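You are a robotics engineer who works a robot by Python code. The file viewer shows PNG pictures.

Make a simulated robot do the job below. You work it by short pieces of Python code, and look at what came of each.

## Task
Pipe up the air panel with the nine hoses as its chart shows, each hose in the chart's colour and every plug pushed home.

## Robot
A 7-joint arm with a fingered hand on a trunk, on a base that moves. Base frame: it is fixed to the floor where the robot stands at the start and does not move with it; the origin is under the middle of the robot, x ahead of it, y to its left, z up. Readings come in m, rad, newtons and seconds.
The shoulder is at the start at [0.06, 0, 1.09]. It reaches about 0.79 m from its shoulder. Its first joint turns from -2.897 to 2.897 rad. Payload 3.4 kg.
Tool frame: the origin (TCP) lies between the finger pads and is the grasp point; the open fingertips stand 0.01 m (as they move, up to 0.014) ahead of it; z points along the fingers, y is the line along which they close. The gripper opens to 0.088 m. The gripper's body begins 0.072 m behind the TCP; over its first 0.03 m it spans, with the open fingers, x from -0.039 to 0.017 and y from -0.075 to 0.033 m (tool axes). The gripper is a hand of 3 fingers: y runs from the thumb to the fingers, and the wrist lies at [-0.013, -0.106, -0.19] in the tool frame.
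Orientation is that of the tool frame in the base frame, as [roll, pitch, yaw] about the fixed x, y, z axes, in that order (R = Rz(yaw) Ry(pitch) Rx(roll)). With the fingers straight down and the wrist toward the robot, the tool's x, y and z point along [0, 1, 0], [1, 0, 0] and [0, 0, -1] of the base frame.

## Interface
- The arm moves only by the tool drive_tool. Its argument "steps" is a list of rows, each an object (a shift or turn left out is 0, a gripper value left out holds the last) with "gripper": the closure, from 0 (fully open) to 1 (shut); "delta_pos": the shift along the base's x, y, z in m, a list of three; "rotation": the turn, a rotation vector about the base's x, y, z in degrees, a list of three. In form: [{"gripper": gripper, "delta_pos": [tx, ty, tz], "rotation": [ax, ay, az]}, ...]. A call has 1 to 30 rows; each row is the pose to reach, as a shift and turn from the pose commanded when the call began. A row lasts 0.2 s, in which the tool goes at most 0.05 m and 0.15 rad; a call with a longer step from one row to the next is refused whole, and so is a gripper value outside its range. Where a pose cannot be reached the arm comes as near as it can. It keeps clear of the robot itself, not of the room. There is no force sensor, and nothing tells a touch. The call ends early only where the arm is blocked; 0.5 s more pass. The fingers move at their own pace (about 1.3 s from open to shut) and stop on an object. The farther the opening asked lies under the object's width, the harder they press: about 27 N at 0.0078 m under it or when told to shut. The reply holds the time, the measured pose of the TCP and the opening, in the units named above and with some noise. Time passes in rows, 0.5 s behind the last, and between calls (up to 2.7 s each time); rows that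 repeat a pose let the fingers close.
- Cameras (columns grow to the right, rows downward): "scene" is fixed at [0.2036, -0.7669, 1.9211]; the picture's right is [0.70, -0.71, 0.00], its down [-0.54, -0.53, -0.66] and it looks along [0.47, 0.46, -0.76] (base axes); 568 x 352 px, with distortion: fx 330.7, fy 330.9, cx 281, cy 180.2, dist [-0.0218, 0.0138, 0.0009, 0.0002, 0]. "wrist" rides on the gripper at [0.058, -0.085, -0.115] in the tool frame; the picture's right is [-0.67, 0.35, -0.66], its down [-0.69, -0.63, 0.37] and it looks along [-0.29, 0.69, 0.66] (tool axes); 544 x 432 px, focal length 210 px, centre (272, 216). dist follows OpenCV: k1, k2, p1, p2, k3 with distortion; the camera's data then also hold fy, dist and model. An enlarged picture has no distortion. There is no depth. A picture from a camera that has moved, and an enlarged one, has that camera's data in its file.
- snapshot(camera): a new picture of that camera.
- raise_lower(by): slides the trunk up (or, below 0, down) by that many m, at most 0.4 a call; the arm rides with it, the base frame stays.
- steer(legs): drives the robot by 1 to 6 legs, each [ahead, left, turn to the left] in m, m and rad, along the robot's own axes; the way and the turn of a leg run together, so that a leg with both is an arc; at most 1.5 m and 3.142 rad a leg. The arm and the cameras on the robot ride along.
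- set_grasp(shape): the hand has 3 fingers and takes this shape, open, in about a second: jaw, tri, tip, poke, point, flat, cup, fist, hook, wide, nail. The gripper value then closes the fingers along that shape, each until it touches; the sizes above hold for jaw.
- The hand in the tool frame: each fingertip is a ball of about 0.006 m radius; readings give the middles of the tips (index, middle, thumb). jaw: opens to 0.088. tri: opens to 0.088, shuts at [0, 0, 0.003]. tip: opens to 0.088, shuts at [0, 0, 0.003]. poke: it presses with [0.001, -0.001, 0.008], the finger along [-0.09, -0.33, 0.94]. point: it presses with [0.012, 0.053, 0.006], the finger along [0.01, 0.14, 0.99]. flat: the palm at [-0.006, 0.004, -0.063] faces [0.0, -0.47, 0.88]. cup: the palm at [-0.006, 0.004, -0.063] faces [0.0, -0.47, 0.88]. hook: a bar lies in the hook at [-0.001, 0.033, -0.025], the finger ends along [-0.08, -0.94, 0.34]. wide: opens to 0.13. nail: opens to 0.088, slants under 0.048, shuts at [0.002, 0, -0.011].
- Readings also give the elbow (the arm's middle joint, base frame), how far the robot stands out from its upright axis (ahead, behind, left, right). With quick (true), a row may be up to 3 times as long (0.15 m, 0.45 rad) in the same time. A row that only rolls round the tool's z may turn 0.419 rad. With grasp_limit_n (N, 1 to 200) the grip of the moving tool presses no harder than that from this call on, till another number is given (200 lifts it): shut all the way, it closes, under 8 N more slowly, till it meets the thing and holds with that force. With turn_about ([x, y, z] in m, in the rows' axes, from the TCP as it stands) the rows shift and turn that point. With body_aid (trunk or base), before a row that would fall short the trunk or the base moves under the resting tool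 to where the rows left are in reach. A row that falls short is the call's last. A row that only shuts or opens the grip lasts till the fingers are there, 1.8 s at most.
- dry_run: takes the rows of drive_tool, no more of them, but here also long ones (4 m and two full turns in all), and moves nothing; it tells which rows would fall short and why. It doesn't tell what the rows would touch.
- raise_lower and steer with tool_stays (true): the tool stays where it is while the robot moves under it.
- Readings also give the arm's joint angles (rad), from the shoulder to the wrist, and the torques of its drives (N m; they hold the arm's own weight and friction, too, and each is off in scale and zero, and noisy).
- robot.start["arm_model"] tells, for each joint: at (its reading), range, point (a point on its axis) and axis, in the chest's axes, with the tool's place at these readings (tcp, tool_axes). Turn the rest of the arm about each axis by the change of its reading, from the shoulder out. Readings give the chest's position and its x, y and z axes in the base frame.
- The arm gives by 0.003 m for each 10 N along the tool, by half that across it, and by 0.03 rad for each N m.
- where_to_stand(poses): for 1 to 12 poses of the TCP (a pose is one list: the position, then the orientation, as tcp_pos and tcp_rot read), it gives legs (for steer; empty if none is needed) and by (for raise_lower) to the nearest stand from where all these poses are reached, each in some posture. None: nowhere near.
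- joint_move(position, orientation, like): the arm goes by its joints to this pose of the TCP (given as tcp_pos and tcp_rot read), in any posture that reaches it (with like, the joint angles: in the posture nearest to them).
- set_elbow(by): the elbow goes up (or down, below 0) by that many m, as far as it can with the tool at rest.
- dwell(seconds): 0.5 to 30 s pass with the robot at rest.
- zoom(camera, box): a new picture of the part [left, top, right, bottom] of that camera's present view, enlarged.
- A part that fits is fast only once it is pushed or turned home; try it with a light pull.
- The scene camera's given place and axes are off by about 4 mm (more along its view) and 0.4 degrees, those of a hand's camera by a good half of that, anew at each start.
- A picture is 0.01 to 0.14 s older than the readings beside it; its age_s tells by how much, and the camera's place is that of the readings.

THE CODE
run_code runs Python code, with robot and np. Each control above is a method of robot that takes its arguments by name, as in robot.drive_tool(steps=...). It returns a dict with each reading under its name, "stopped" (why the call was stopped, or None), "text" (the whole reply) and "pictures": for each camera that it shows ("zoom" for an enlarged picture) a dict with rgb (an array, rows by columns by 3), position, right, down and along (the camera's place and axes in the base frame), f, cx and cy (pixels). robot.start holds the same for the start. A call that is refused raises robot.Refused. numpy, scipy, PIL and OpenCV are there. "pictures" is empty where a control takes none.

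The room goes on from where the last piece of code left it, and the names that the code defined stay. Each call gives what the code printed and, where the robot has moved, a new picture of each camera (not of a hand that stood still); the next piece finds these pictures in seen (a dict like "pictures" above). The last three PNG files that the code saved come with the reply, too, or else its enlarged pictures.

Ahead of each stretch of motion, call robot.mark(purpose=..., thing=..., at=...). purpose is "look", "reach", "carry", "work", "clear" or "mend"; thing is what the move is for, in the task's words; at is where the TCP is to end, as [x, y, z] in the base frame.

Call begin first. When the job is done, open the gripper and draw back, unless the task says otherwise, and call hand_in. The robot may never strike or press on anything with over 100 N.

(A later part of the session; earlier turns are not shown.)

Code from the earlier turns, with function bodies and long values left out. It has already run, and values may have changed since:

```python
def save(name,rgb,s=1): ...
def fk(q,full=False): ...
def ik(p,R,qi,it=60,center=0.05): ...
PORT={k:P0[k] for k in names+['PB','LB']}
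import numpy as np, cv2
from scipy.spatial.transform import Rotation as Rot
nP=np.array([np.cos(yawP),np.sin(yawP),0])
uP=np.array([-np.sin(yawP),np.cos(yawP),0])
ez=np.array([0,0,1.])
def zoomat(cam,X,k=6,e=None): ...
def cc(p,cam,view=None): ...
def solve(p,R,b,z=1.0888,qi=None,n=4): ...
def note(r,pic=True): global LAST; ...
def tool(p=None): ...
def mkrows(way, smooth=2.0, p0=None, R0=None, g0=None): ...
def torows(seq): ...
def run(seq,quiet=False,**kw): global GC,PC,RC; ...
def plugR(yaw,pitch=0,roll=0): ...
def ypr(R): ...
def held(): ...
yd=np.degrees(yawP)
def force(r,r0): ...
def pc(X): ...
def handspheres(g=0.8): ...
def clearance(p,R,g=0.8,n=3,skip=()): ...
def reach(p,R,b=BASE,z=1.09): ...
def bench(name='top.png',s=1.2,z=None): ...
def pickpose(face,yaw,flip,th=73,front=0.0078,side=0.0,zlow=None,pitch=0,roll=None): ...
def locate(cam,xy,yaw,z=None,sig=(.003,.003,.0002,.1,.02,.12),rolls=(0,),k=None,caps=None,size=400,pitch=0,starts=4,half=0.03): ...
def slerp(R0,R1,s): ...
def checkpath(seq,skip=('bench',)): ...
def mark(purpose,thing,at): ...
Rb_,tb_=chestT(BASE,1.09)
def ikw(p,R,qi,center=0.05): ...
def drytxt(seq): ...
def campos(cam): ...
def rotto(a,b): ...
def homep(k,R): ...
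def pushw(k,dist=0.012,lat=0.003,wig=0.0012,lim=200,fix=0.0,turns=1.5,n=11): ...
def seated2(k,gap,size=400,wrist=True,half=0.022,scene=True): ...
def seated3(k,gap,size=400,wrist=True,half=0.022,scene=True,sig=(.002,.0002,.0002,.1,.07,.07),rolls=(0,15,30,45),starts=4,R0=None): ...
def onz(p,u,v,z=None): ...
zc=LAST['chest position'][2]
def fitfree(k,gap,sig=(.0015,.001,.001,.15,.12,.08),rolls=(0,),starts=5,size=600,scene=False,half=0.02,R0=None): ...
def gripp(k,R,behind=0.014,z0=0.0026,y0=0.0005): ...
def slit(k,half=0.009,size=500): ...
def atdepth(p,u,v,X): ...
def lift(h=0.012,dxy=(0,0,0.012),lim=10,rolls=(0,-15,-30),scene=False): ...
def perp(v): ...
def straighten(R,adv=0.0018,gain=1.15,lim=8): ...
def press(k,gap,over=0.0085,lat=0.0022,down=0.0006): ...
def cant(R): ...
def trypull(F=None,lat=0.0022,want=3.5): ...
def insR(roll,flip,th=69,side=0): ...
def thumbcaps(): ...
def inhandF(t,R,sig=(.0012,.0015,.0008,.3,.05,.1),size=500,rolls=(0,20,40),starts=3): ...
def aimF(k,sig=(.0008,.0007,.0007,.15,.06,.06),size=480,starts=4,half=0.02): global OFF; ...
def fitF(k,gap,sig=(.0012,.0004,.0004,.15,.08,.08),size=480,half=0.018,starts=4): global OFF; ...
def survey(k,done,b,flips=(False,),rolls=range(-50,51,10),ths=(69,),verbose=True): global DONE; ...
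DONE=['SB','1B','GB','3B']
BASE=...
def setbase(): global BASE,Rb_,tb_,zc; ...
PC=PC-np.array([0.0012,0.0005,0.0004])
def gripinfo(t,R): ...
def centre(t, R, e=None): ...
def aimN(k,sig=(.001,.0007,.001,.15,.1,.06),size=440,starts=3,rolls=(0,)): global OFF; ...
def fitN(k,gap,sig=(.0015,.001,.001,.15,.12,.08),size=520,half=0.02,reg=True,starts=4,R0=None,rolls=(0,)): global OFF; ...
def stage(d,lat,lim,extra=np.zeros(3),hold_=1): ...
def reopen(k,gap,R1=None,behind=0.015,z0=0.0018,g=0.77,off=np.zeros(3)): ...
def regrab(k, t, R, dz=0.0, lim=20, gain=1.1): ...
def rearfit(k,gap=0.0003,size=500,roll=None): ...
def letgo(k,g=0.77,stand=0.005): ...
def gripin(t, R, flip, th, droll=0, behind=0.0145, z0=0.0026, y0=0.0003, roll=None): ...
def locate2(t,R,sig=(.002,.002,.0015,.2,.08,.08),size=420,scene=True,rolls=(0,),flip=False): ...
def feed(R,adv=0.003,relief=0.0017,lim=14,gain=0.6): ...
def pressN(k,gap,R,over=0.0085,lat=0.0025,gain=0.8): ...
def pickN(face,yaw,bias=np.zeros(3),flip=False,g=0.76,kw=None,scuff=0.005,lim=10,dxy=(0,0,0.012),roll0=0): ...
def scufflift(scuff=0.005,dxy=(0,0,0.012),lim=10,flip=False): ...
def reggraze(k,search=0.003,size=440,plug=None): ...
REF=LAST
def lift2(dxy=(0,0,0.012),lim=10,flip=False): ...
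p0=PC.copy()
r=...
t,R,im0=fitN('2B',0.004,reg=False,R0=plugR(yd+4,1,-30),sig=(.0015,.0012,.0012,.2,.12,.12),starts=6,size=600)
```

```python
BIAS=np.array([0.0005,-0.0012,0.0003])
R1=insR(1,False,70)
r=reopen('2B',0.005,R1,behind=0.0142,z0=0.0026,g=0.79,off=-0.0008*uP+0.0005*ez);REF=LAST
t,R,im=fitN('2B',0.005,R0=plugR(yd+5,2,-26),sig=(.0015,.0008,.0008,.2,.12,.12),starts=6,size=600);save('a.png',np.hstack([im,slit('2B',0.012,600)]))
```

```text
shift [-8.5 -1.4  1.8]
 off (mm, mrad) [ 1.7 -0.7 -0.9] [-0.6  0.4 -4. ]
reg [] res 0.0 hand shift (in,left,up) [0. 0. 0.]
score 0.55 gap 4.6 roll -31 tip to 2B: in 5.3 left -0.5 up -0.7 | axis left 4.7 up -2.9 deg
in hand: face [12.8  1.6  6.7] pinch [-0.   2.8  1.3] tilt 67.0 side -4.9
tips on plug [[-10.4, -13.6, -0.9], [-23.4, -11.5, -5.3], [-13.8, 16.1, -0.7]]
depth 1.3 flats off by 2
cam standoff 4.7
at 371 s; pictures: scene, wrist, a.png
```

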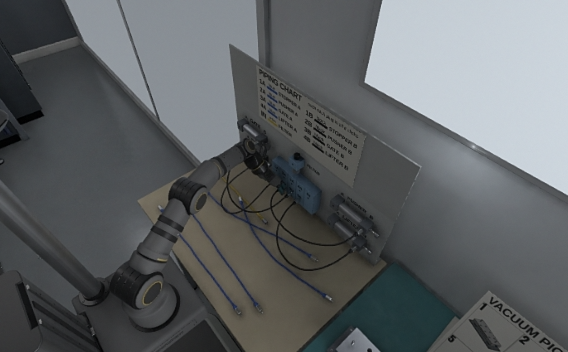

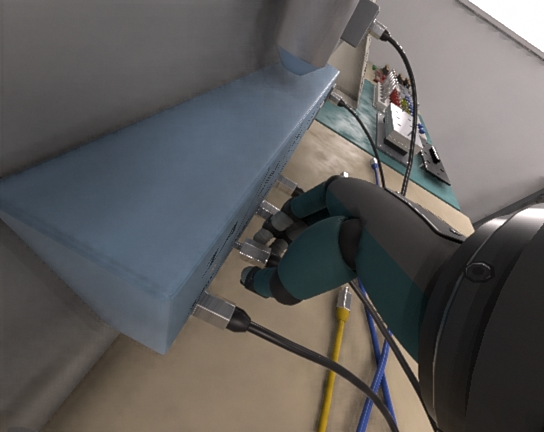

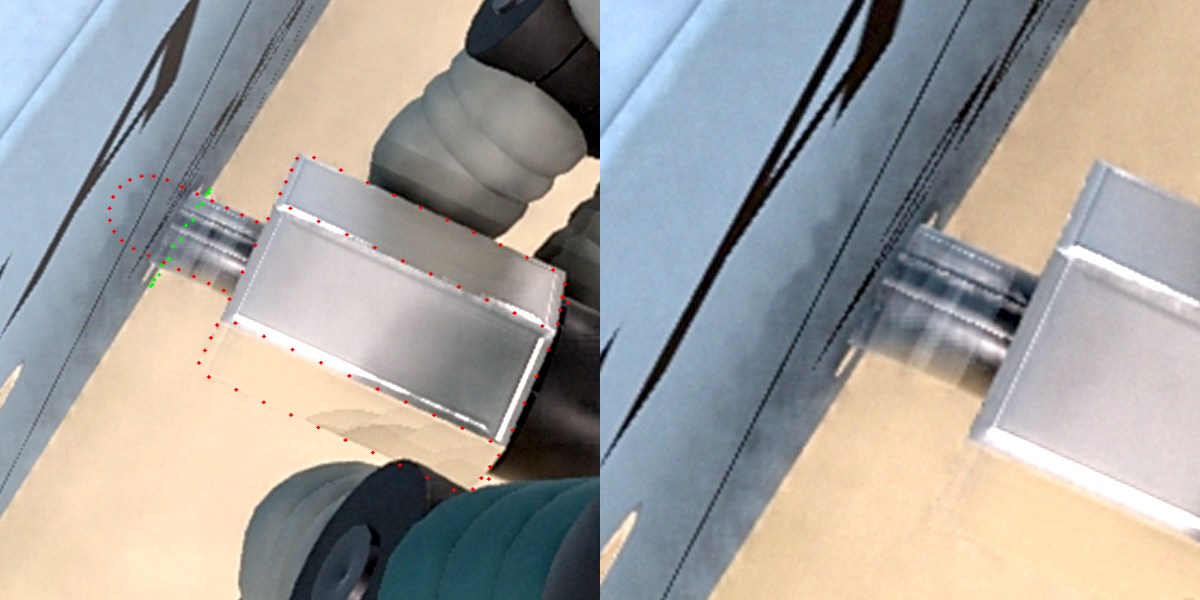

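```python
p1=PC+0.0026*ez+0.0012*nP;c=0.0022*uP-0.0009*ez
r=run([(p1,RC,0.79),(p1,RC,1.0),(p1+0.6*c,RC,1.0),(p1+c,RC,1.0)],grasp_limit_n=20,quiet=True);print(force(r,REF),r['fingertips'])
t,R,im=fitN('2B',0.005,R0=plugR(yd+1,1,-30),sig=(.0015,.001,.001,.2,.1,.1),starts=5,size=600,reg=False);save('a.png',im)
```

```text
off (mm, mrad) [ 0.  -4.1 -0.9] [-2.5  2.7 -6.5]
[3.  5.4 1. ] [[0.0088, 0.01, 0.0034], [-0.0089, 0.012, 0.0035], [-0.0003, -0.009, 0.0024]]
score 0.50 gap 4.7 roll -28 tip to 2B: in 5.2 left 0.3 up -1.0 | axis left 5.8 up -3.2 deg
in hand: face [12.2 -0.3  8.5] pinch [-0.6  1.1  3.1] tilt 66.8 side -6.1
tips on plug [[-6.2, -9.8, 3.2], [-22.6, -9.9, -3.9], [-12.9, 10.1, 0.9]]
depth 3.3 flats off by -1
at 373 s; pictures: scene, wrist, a.png
```

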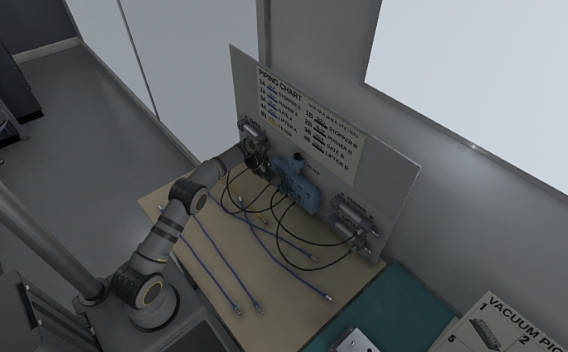

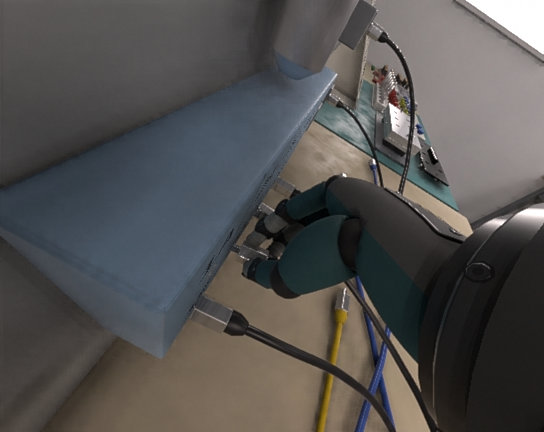

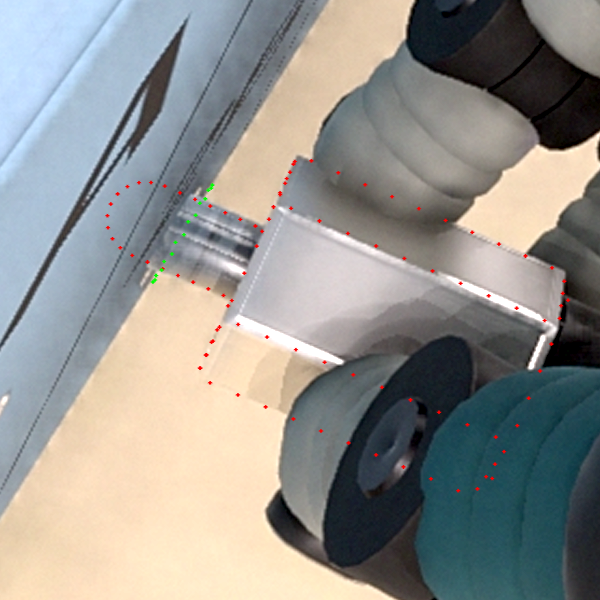

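```python
def wrench(r,r0,pt):
    q=np.array(r['joint angles']);pp,RR,ps_,ax=fk(q,True);P=ps_@Rb_.T+tb_;A=ax@Rb_.T
    J=np.cross(A,pt-P);d=np.array(r['joint torques'])-np.array(r0['joint torques']);w=1/np.array([1,1.2,1,1,.4,.4,.2])
    F=np.linalg.lstsq(J*w[:,None],d*w,rcond=None)[0];return np.array([F@nP,F@uP,F[2]]).round(1),((J@F-d)*w).round(1)
tp,Rt=tool()
print('tcp',wrench(LAST,REF,tp));print('cam',wrench(LAST,REF,campos('wrist')));print('wrist',wrench(LAST,REF,tp+Rt@np.array([-0.013,-0.106,-0.19])))
print(LAST['joint torques'],REF['joint torques'],clearance(tp,Rt,0.85,6),pc(campos('wrist')))
X=campos('wrist');ps=cc(zoomat('scene',X,5),'scene');save('a.png',ps['rgb'],1.8)
```

```text
tcp (array([3. , 5.4, 1. ]), array([ 0.3, -0.3,  0.2,  0.1,  0.3,  0.1,  0.1]))
cam (array([6.4, 6.9, 2. ]), array([ 0.2, -0.4, -0.2, -0.1, -0.9, -0.7, -1.3]))
wrist (array([7.7, 9.5, 2.4]), array([-0.1, -0.1, -0.2,  0.1, -0.3, -3. , -0.1]))
[-3.06, -15.34, 1.79, -6.34, -0.28, 1.05, 0.03] [0.05, -14.35, 0.11, -4.78, -0.41, -0.14, 0.0] [('finger-plug3B', 4.0), ('cam-Grod', 7.2), ('finger-hose3B', 7.8), ('finger-valve', 8.5), ('thumb-plug1B', 11.0), ('thumb-valve', 13.7)] [-0.0044  0.1222  1.0627]
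at 373 s; pictures: a.png
```

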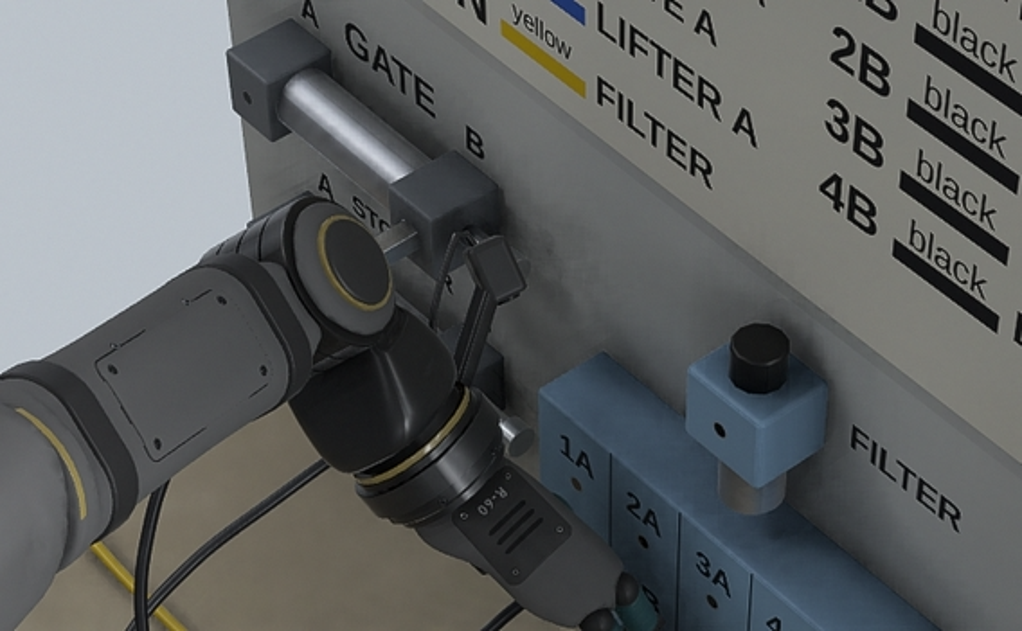

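```python
def swing(k,R,gain=1.2,lim=24,adv=0.0):
    rv=Rot.from_matrix(rotto(R[:,0],nP)).as_rotvec()*gain;c=PORT[k]+0.003*nP;p0,R0=PC.copy(),RC.copy();tp=tool()[0];seq=[]
    for f in (0.5,1,1):
        Q=Rot.from_rotvec(rv*f).as_matrix();seq.append((p0+(Q@(tp-c)-(tp-c))+adv*f*nP,Q@R0,1.0))
    Rf=seq[-1][1];print(clearance(homep(k,Rf),Rf,0.85,4),'reach %.3f'%reach(homep(k,Rf)+0.006*nP,Rf,BASE,zc),drytxt(seq))
    r=run(seq,grasp_limit_n=lim,quiet=True);print('force',force(r,REF),r['fingertips']);return r
r=swing('2B',R,gain=1.15)
t,R,im=fitN('2B',0.0048,R0=plugR(yd+1,0,-29),sig=(.0015,.001,.001,.2,.1,.1),starts=5,size=600,reg=False);save('a.png',im)
```

```text
[('finger-plug3B', 2.7), ('cam-Grod', 2.8), ('finger-hose3B', 6.7), ('finger-valve', 6.9)] reach 0.557 every row is in reach
 off (mm, mrad) [-0.8 -2.9 -0.7] [-0.8  3.3 -1.9]
force [ 2.4  5.1 -0.1] [[0.0068, 0.0111, 0.0037], [-0.01, 0.012, 0.0032], [0.0002, -0.0086, 0.0018]]
score 0.52 gap 6.5 roll -28 tip to 2B: in 3.5 left 0.6 up -0.7 | axis left -0.9 up 0.4 deg
in hand: face [11.5  0.4  8.2] pinch [-1.3  1.8  2.7] tilt 66.7 side -5.8
tips on plug [[-7.1, -10.1, 2.1], [-22.8, -9.3, -4.0], [-11.9, 10.2, 1.7]]
depth 3.3 flats off by -1
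at 374 s; pictures: scene, wrist, a.png
```

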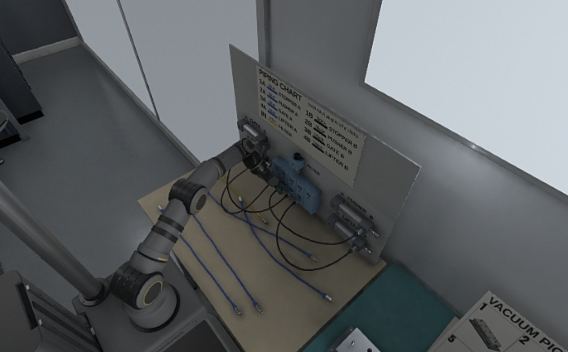

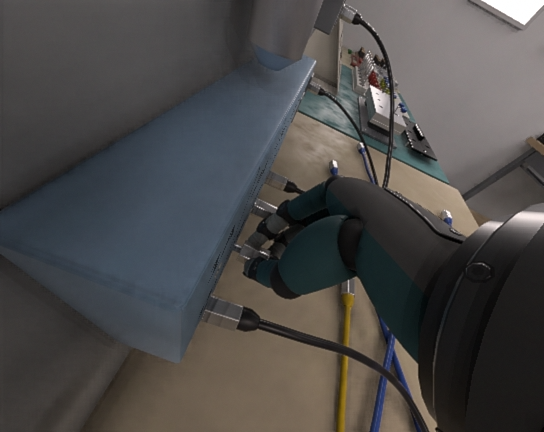

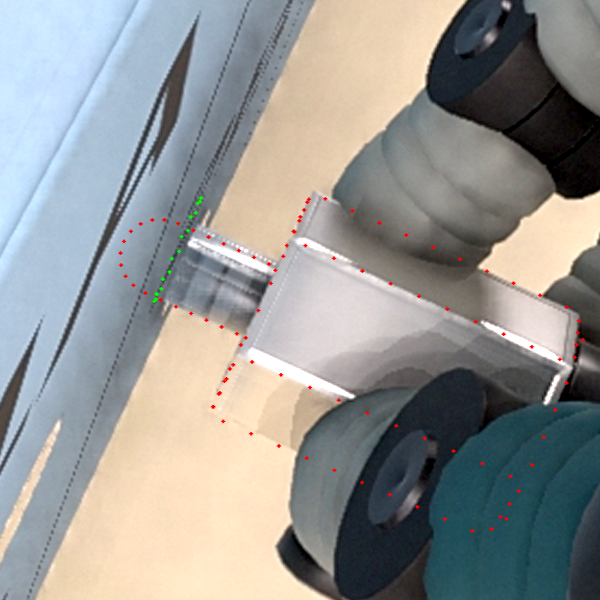

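```python
import inspect
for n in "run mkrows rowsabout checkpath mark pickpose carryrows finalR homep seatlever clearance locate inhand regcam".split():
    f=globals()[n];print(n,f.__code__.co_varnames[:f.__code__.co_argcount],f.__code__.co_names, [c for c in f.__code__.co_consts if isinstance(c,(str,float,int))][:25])
print(force(LAST,REF))
mark('work','black plug into 2B',PC+0.012*nP)
r=stage(0.006,0.0015,200)
t,R,im=fitN('2B',0.002,R0=plugR(yd,0,ypr(held()[1])[2]),reg=False)
save('a.png',np.hstack([im,rearfit('2B',0.002,size=520)]))
```

```text
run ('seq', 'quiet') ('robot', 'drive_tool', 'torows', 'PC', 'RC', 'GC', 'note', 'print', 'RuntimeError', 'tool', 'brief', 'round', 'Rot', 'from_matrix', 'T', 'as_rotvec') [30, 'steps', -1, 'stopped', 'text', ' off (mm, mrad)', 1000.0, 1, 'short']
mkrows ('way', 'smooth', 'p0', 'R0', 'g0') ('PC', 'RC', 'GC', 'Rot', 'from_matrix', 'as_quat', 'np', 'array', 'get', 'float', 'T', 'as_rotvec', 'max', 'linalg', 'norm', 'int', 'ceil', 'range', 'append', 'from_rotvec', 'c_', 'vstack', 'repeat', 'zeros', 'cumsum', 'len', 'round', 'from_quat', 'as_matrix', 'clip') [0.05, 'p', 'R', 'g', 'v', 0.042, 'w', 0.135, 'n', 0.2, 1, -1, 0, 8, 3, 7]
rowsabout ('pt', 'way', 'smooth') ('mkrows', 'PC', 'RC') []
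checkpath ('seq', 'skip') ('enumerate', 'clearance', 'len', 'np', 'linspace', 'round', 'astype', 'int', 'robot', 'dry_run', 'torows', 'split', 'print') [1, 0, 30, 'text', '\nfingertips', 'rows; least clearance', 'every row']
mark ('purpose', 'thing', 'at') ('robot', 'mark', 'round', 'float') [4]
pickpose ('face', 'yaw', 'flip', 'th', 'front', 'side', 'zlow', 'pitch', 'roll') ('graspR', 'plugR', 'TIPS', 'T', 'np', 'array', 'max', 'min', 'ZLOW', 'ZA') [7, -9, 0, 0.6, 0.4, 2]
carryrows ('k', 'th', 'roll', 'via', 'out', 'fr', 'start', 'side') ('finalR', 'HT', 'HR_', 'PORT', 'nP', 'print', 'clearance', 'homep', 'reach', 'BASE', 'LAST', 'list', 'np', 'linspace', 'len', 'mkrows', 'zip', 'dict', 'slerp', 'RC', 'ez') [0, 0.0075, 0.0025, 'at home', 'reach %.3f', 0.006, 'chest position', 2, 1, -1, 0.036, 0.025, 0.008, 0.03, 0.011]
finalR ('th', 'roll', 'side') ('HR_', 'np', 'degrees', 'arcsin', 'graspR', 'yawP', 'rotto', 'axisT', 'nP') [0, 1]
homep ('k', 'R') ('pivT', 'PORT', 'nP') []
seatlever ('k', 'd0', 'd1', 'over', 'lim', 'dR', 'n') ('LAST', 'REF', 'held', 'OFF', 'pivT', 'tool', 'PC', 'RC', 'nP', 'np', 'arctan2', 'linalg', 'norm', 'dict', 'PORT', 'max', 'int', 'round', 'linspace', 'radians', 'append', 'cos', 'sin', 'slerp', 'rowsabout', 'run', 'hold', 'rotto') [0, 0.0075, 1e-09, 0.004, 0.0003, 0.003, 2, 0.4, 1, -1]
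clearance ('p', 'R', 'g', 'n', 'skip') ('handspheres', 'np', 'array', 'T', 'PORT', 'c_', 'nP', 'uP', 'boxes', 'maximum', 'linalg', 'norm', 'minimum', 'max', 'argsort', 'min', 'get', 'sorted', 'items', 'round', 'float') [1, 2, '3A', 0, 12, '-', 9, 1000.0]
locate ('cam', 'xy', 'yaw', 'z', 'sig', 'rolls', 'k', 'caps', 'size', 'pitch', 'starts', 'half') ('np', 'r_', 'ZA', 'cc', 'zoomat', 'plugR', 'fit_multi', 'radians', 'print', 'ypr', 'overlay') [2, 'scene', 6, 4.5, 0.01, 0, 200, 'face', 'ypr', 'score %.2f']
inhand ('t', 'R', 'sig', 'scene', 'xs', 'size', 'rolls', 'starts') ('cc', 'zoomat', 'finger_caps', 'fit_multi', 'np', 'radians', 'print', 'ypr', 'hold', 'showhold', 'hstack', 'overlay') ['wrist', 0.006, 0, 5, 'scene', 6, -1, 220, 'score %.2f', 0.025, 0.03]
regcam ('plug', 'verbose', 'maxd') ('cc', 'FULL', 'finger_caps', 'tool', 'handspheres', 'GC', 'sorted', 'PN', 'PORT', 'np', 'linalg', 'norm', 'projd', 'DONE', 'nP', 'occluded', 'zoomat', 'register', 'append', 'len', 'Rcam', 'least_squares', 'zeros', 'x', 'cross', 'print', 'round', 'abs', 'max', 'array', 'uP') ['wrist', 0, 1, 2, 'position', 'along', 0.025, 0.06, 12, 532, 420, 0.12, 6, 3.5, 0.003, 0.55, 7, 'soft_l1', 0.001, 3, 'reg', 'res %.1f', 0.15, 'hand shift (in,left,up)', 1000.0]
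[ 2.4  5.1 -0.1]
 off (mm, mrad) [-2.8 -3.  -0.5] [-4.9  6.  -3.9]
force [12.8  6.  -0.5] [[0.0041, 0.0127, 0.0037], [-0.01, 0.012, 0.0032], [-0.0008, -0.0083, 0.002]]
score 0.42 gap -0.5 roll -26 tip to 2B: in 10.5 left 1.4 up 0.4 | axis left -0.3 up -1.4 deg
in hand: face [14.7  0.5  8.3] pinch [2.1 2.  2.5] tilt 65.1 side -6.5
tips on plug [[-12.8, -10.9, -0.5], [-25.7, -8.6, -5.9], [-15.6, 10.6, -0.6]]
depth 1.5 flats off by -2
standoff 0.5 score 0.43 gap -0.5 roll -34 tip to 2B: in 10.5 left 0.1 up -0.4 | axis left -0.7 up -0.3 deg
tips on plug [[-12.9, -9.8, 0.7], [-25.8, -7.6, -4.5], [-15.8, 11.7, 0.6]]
at 375 s; pictures: scene, wrist, a.png
```

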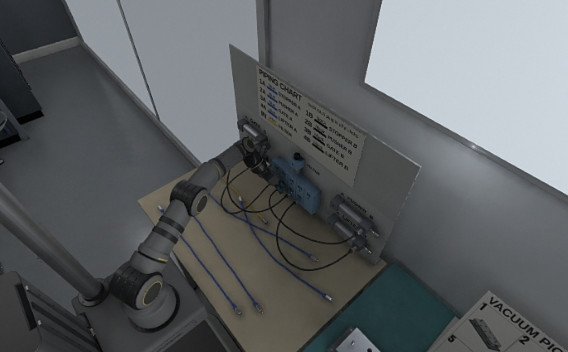

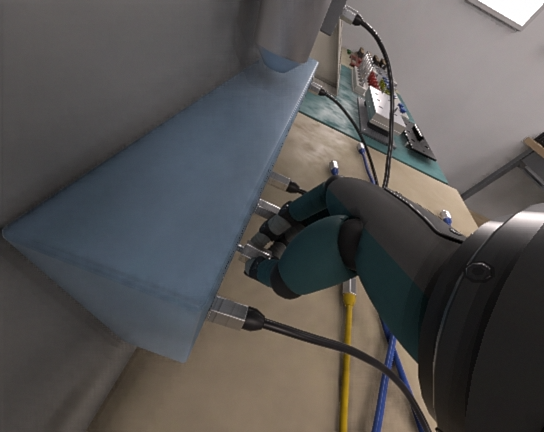

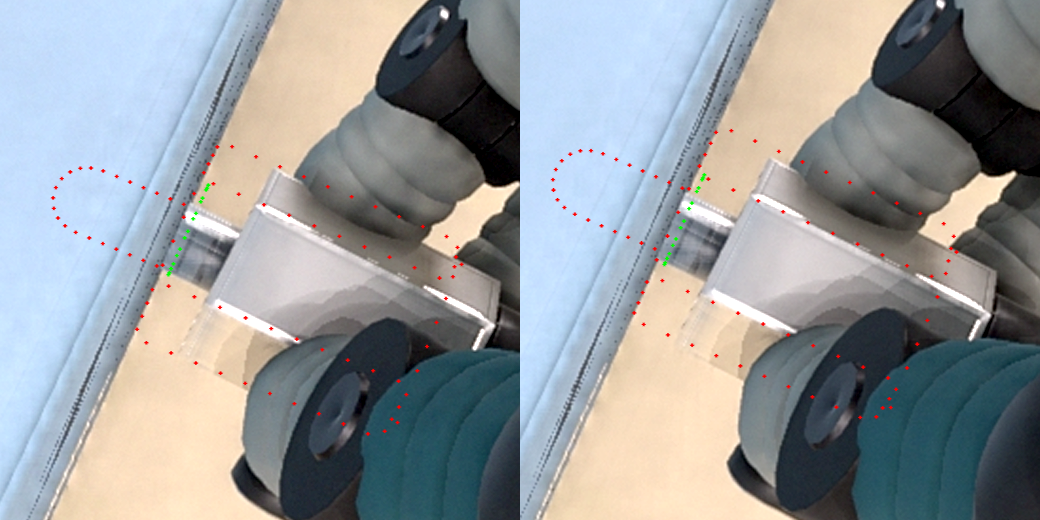

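```python
t,R,im=fitN('2B',0.0045,R0=plugR(yd,0,-30),reg=False,rolls=(0,-10,10))
save('a.png',np.hstack([im,slit('2B',0.012,520)]))
```

```text
score 0.51 gap 3.8 roll -25 tip to 2B: in 6.2 left 0.4 up -0.7 | axis left -2.8 up 0.4 deg
in hand: face [10.3  1.5  7.9] pinch [-2.5  2.5  2.5] tilt 66.9 side -4.0
tips on plug [[-8.2, -10.7, 1.3], [-21.2, -9.0, -3.7], [-11.9, 10.6, 1.3]]
depth 3.6 flats off by -4
cam standoff 0.5
at 375 s; pictures: a.png
```

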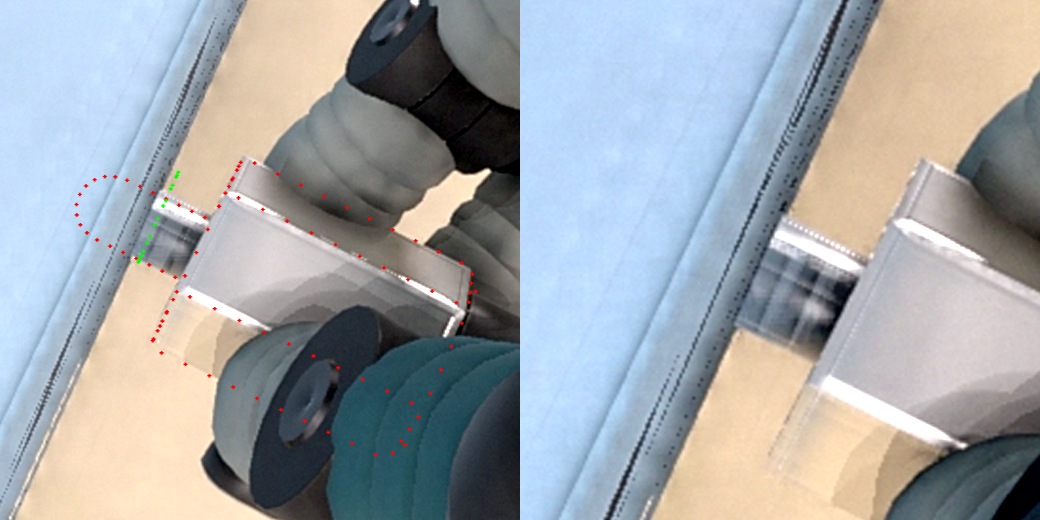

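```python
r=stage(0.006,0.0003,200)
save('a.png',slit('2B',0.014,620))
```

```text
off (mm, mrad) [-2.9 -3.7 -0. ] [-3.5  7.1 -8.2]
force [15.2  8.6  0. ] [[0.0041, 0.0127, 0.0037], [-0.0101, 0.0125, 0.0033], [-0.0017, -0.0068, 0.0012]]
cam standoff -5.9
at 376 s; pictures: scene, wrist, a.png
```

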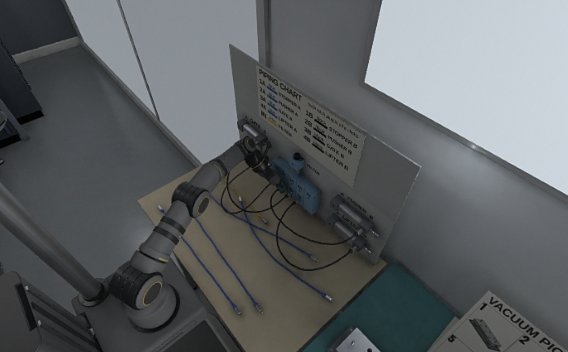

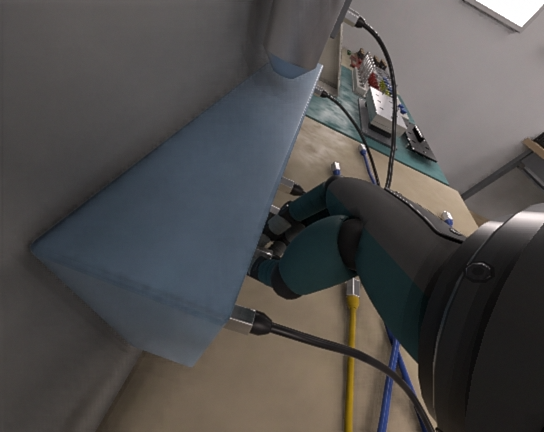

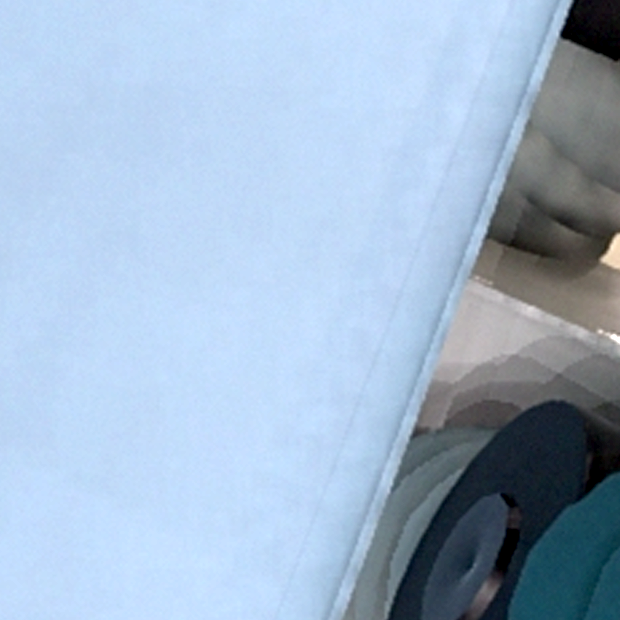

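```python
save('a.png',rearfit('2B',0.0008,size=640,roll=-27))
```

```text
standoff -5.9 score 0.27 gap 1.6 roll -28 tip to 2B: in 8.4 left 0.1 up -0.0 | axis left -0.4 up 0.1 deg
tips on plug [[-5.0, -10.0, 1.0], [-18.1, -8.2, -4.2], [-9.0, 10.1, 1.3]]
at 376 s; pictures: a.png
```

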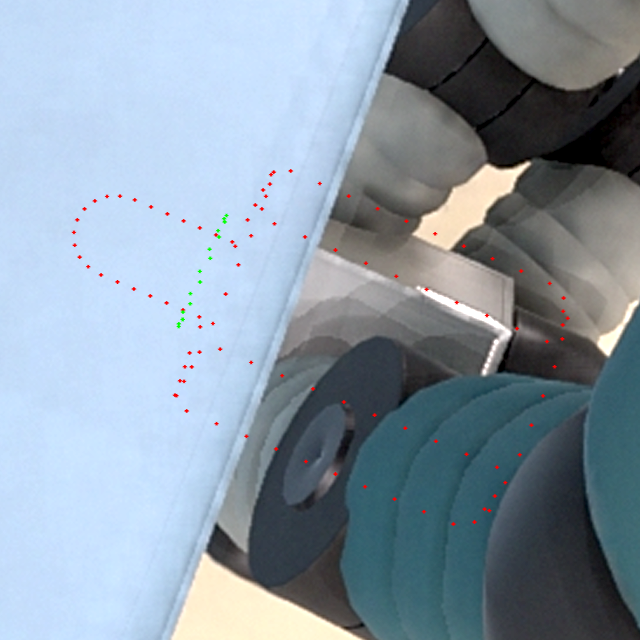

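```python
r=stage(0.0028,0.0,200)
F=force(LAST,REF);print(F)
r=trypull(lat=0.003,want=7.5)
t,R,im=fitN('2B',0.0005,R0=plugR(yd,0,-27),reg=False)
save('a.png',np.hstack([im,slit('2B',0.012,520)]))
```

```text
off (mm, mrad) [-3.7 -3.9  0.2] [-1.4  5.5 -7.9]
force [17.1  8.1  0.2] [[0.0041, 0.0127, 0.0037], [-0.0083, 0.0137, 0.0039], [-0.0029, -0.0071, 0.001]]
[17.1  8.1  0.2]
 off (mm, mrad) [ 3.4 -2.1  0.8] [-1.7 -1.   2.2]
pull [-5.4  1.8 -0.9]
score 0.62 gap 2.6 roll -26 tip to 2B: in 7.4 left -0.6 up -1.0 | axis left -0.6 up -2.0 deg
in hand: face [7.3 2.1 8. ] pinch [-5.2  3.5  1.9] tilt 64.2 side -5.8
tips on plug [[-5.8, -10.1, 2.2], [-16.9, -9.9, -3.4], [-9.9, 10.7, 2.9]]
depth 4.4 flats off by -3
cam standoff -2.1
at 378 s; pictures: scene, wrist, a.png
```

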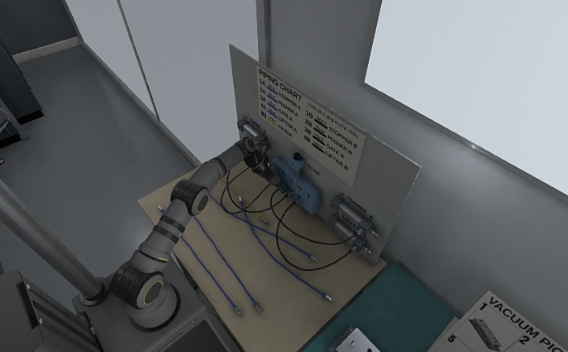

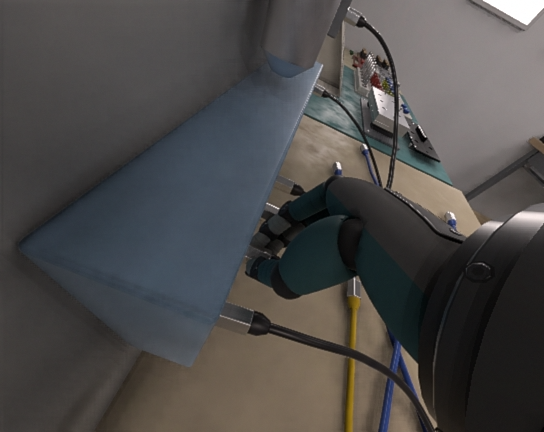

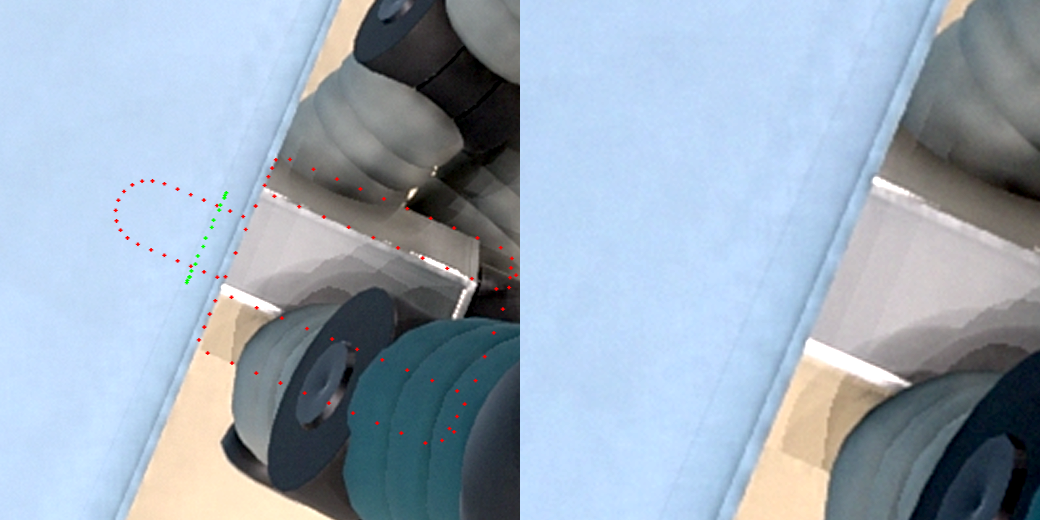

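```python
r=letgo('2B');OFF=np.zeros(3)
save('a.png',np.hstack([slit('2B',0.012,520),slit('1B',0.012,520)]))
bench('top.png')
```

```text
off (mm, mrad) [ 1.4 -0.4  0. ] [ 0.3 -1.7  1.3]
cam standoff 7.1
cam standoff 7.1
at 379 s; pictures: scene, wrist, a.png, top.png
```

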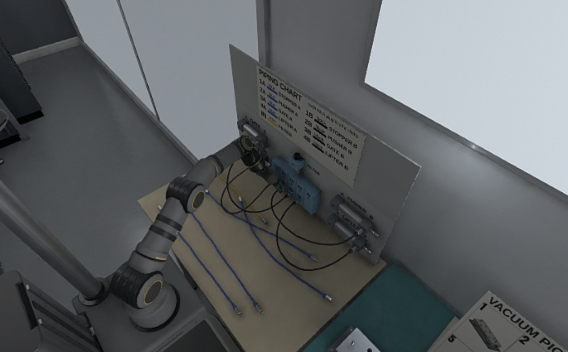

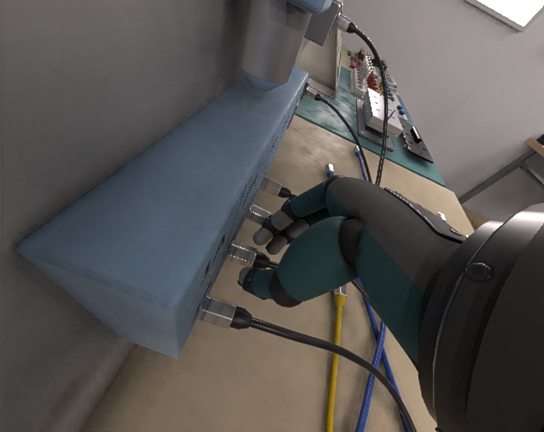

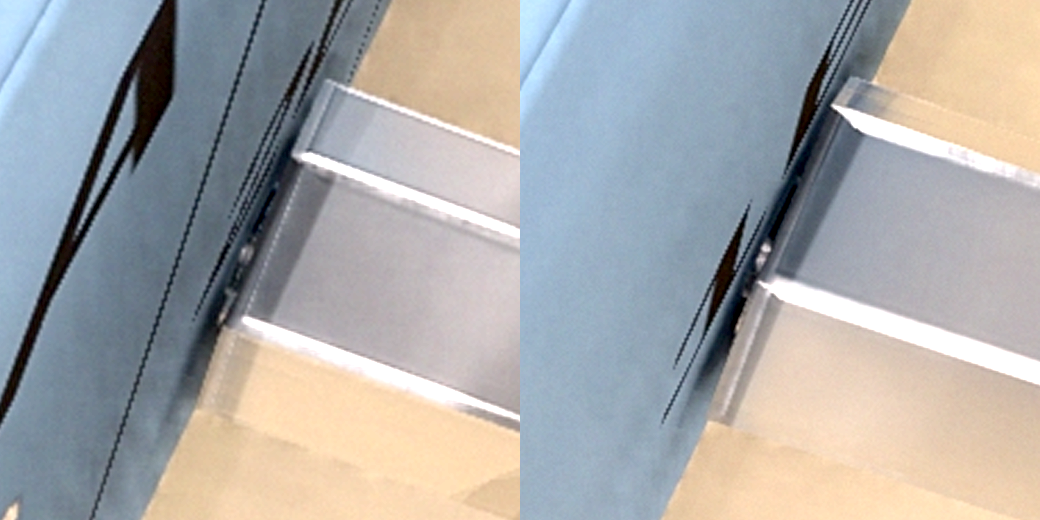

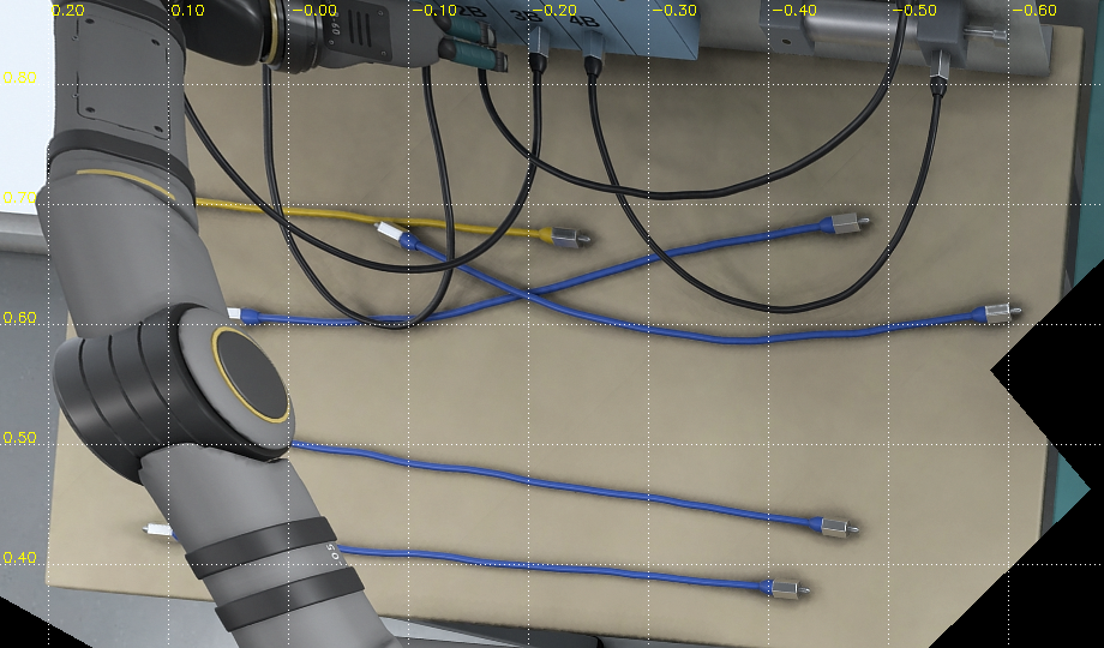

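```python
DONE.append('2B');print(DONE)
out=locate('scene',(0.611,-0.602),-82,rolls=(0,20,-20));print(len(out))
t,R,im=out;save('a.png',im)
face=t.copy();yaw=ypr(R)[0];print(face,yaw)
KF=dict(th=89,roll=8,front=0.0078,side=-0.0005,zlow=-0.003)
pg,Rg=pickpose(face,yaw,True,**KF);print(pg,Rg,reach(pg,Rg,BASE,zc))
print(LAST['joint angles'])
survey('LA',DONE,BASE,flips=(False,True),rolls=range(-60,61,10))
p1=PC-0.035*nP+0.035*ez;p2=np.array([0.66,-0.30,1.07]);ph=pg+0.045*ez
seq=mkrows([dict(p=p1,v=0.025),dict(p=p2,R=slerp(RC,Rg,0.35)),dict(p=ph+np.array([0,0.04,0.05]),R=slerp(RC,Rg,0.92)),dict(p=ph,R=Rg,v=0.025,g=0.76)])
checkpath(seq)
```

```text
['SB', '1B', 'GB', '3B', '4B', 'LB', 'PB', '2B']
scene face [ 0.611  -0.6104  0.8676] ypr [-85.3  -0.9  -6.8] score 0.40
3
[ 0.611  -0.6104  0.8676] -85.3
[ 0.6097 -0.5932  0.869 ] [[-0.0795  0.9869  0.1401]
 [ 0.9967  0.0811 -0.006 ]
 [-0.0173  0.1392 -0.9901]] 0.45708819029438935
[-0.401, 1.054, 0.024, 0.862, 2.363, -1.339, -0.665]
LA N 69 -20 [('finger-Lbarrel', 6.1), ('cam-valve', 8.9)] reach 0.511 q7 1.98 
LA N 69 -10 [('finger-Lbarrel', 5.5), ('cam-plate', 20.7)] reach 0.510 q7 1.86 
LA N 69 0 [('finger-Lbarrel', 5.5), ('thumb-Lbarrel', 20.1)] reach 0.512 q7 1.75 
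LA N 69 10 [('finger-Lbarrel', 5.5), ('thumb-Lbarrel', 18.4)] reach 0.516 q7 1.63 
LA N 69 20 [('finger-Lbarrel', 5.5), ('thumb-Lbarrel', 16.7)] reach 0.523 q7 1.43 
LA N 69 30 [('finger-Lbarrel', 5.5), ('thumb-Lbarrel', 15.2)] reach 0.531 q7 1.35 
LA N 69 40 [('finger-Lbarrel', 5.5), ('thumb-Lbarrel', 14.2)] reach 0.541 q7 1.29 
LA N 69 50 [('finger-Lbarrel', 5.5), ('thumb-Lbarrel', 13.5)] reach 0.552 q7 1.26 
LA N 69 60 [('finger-Lbarrel', 5.5), ('flange-hosePB', 12.7)] reach 0.564 q7 1.26 
LA F 69 -60 [('palm-valve', 3.8), ('thumb-Lbarrel', 13.3)] reach 0.537 q7 -1.66 
LA F 69 -50 [('palm-valve', 6.6), ('thumb-Lbarrel', 13.2)] reach 0.541 q7 -1.76 
LA F 69 -40 [('palm-valve', 12.3), ('thumb-Lbarrel', 12.8)] reach 0.548 q7 -1.86 
LA F 69 -30 [('palm-PA', 8.4), ('thumb-Lbarrel', 12.2)] reach 0.556 q7 -1.95 
LA F 69 -20 [('palm-PA', 7.9), ('palm-Pbarrel', 11.3)] reach 0.566 q7 -2.03 
20 rows; least clearance (0, ('finger-plug2B', 11.8)) would fall short: row 17, 18, 19, 20 (row 17: joint 7 at its end (1 is at the shoulder); short by 0.027 m and 0.087 rad; another posture of the arm reaches the last pose; with body_aid the robot looks for a place from which the rows are in reach)
at 379 s; pictures: scene, wrist, a.png
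```

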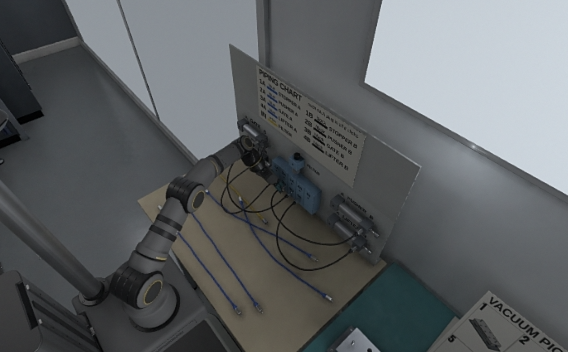

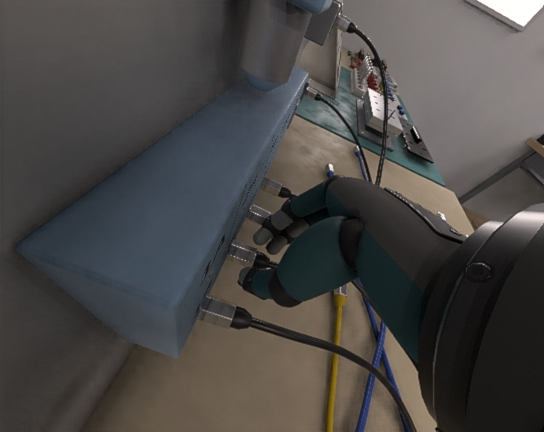

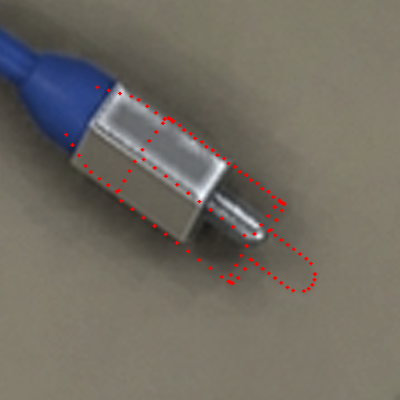

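```python
t,R,im=locate('scene',(0.610,-0.6005),-84,sig=(.0015,.0015,.0002,.1,.02,.12),rolls=(0,));save('a.png',im)
face=t.copy();yaw=ypr(R)[0]
pg,Rg=pickpose(face,yaw,True,**KF);ph=pg+0.045*ez
q0=np.array(LAST['joint angles'])
qh,e=solve(ph,Rg,BASE,zc);print('hover',qh.round(2),e)
print(robot.dry_run(steps=torows(seq[:8]))['text'])
print([ (j['range']) for j in robot.start['arm_model']['joints']] if 'joints' in robot.start['arm_model'] else robot.start['arm_model'])
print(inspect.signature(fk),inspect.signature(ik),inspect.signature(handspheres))
```

```text
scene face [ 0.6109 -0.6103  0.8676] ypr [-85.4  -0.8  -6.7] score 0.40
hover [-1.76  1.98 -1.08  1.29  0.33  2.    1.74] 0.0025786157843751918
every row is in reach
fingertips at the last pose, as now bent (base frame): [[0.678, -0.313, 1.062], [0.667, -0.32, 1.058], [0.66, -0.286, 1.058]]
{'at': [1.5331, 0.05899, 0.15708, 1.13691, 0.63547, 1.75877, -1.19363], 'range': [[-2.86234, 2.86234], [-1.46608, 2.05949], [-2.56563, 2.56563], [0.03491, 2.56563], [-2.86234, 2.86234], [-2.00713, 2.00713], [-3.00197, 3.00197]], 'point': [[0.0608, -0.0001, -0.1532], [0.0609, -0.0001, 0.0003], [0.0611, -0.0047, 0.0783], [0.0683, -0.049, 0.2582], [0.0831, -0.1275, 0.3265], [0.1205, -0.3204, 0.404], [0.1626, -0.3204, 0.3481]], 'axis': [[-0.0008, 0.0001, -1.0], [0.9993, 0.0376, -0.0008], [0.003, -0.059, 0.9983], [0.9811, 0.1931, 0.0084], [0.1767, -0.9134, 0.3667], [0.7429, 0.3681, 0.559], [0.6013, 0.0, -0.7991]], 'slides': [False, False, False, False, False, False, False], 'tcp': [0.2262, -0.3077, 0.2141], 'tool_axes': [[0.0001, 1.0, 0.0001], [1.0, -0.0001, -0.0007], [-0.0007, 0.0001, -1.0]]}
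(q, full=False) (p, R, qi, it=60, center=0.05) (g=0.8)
at 379 s; pictures: scene, wrist, a.png
```

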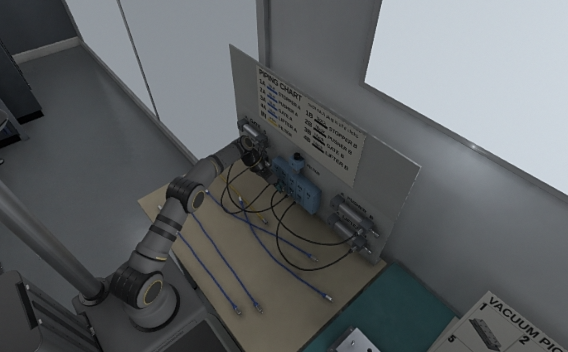

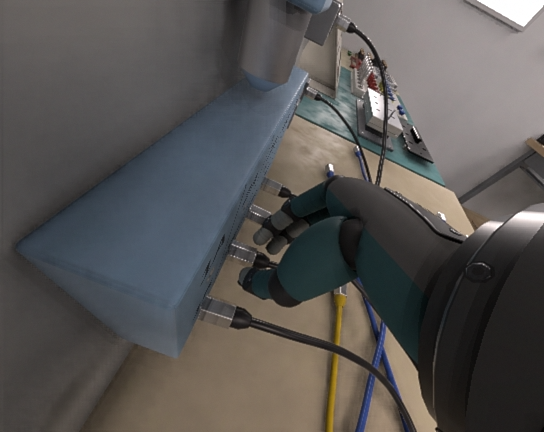

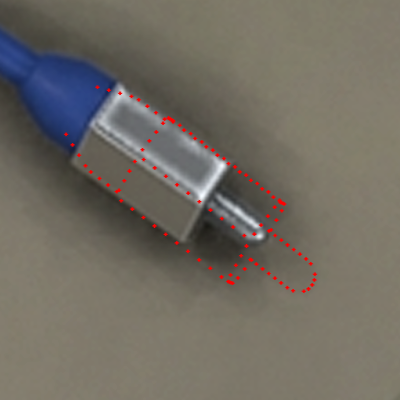

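```python
t,R,im=locate('scene',(0.610,-0.591),-84,rolls=(0,));save('a.png',im)
face=t.copy();yaw=ypr(R)[0]
pg,Rg=pickpose(face,yaw,True,**KF);ph=pg+0.045*ez
def W(q):
    p,Rr=fk(q);return Rb_@p+tb_,Rb_@Rr
print(W(q0)[0],tool()[0])
for qi in ([0,0.8,0,1.2,0,0.9,0],[0.3,0.9,0,1.2,0,1.2,-0.5],[0.6,1.0,-0.3,1.2,0,1.4,0]):
    q,e=ikw(ph,Rg,np.array(qi,float));print(q.round(2),e)
# follow the IK along a retreat
q=q0.copy()
for p,Rr,g in seq:
    q,e=ikw(p,Rr,q,center=0.0);print(p.round(3),q.round(2),round(e,4))
```

```text
scene face [ 0.6108 -0.6015  0.8676] ypr [-82.    2.2  -2.3] score 0.66
[ 0.3443 -0.5708  1.3033] [ 0.7897 -0.1919  0.9456]
[-1.73  1.94 -1.03  1.3   0.28  2.    1.7 ] 0.0012926942069116387
[ 1.18 -0.6   1.43  1.3   0.96  1.48  1.96] 2.4874009118800905e-16
[ 1.18 -0.6   1.42  1.3   0.96  1.48  1.96] 1.0702563734308034e-16
[ 0.784 -0.191  0.95 ] [ 0.29 -0.57  1.33  0.64  2.67 -1.71  2.39] 0.0
[ 0.771 -0.19   0.963] [ 0.22 -0.55  1.32  0.75  2.67 -1.72  2.35] 0.0
[ 0.754 -0.194  0.979] [ 0.13 -0.53  1.31  0.9   2.66 -1.75  2.25] 0.0
[ 0.737 -0.209  0.997] [ 0.04 -0.5   1.29  1.1   2.65 -1.85  2.08] 0.0
[ 0.718 -0.23   1.014] [-0.05 -0.45  1.28  1.3   2.66 -1.97  1.85] 0.0
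[ 0.699 -0.253  1.033] [-0.09 -0.51  1.17  1.47  2.84 -2.    1.53] 0.0
[ 0.681 -0.275  1.05 ] [-0.12 -0.47  1.13  1.61  2.85 -2.    1.26] 0.0388
[ 0.665 -0.299  1.062] [-0.14 -0.39  1.1   1.72  2.85 -2.    0.99] 0.0818
[ 0.654 -0.328  1.058] [-0.13 -0.29  1.11  1.81  2.85 -2.    0.69] 0.1374
[ 0.648 -0.358  1.046] [-0.09 -0.15  1.14  1.88  2.85 -2.    0.38] 0.1918
[ 0.642 -0.389  1.033] [-0.01  0.03  1.17  1.91  2.85 -2.    0.05] 0.233
[ 0.636 -0.421  1.019] [ 0.12  0.24  1.25  1.9   2.85 -2.   -0.29] 0.2587
[ 0.63  -0.451  1.007] [ 0.34  0.43  1.42  1.86  2.85 -2.   -0.59] 0.2643
[ 0.624 -0.482  0.994] [ 0.69  0.55  1.71  1.79  2.85 -2.   -0.84] 0.252
[ 0.617 -0.514  0.98 ] [ 1.15  0.58  2.12  1.69  2.85 -2.   -1.03] 0.223
[ 0.612 -0.542  0.967] [ 1.48  0.52  2.41  1.57  2.85 -2.   -1.16] 0.1889
[ 0.61  -0.563  0.951] [ 1.66  0.44  2.56  1.47  2.85 -2.   -1.25] 0.1641
[ 0.61  -0.578  0.933] [ 1.71  0.35  2.56  1.39  2.85 -2.   -1.31] 0.1444
[ 0.61  -0.59   0.919] [ 1.75  0.28  2.56  1.32  2.85 -2.   -1.34] 0.1342
[ 0.61  -0.593  0.914] [ 1.76  0.25  2.56  1.29  2.85 -2.   -1.36] 0.1316
at 379 s; pictures: a.png
```

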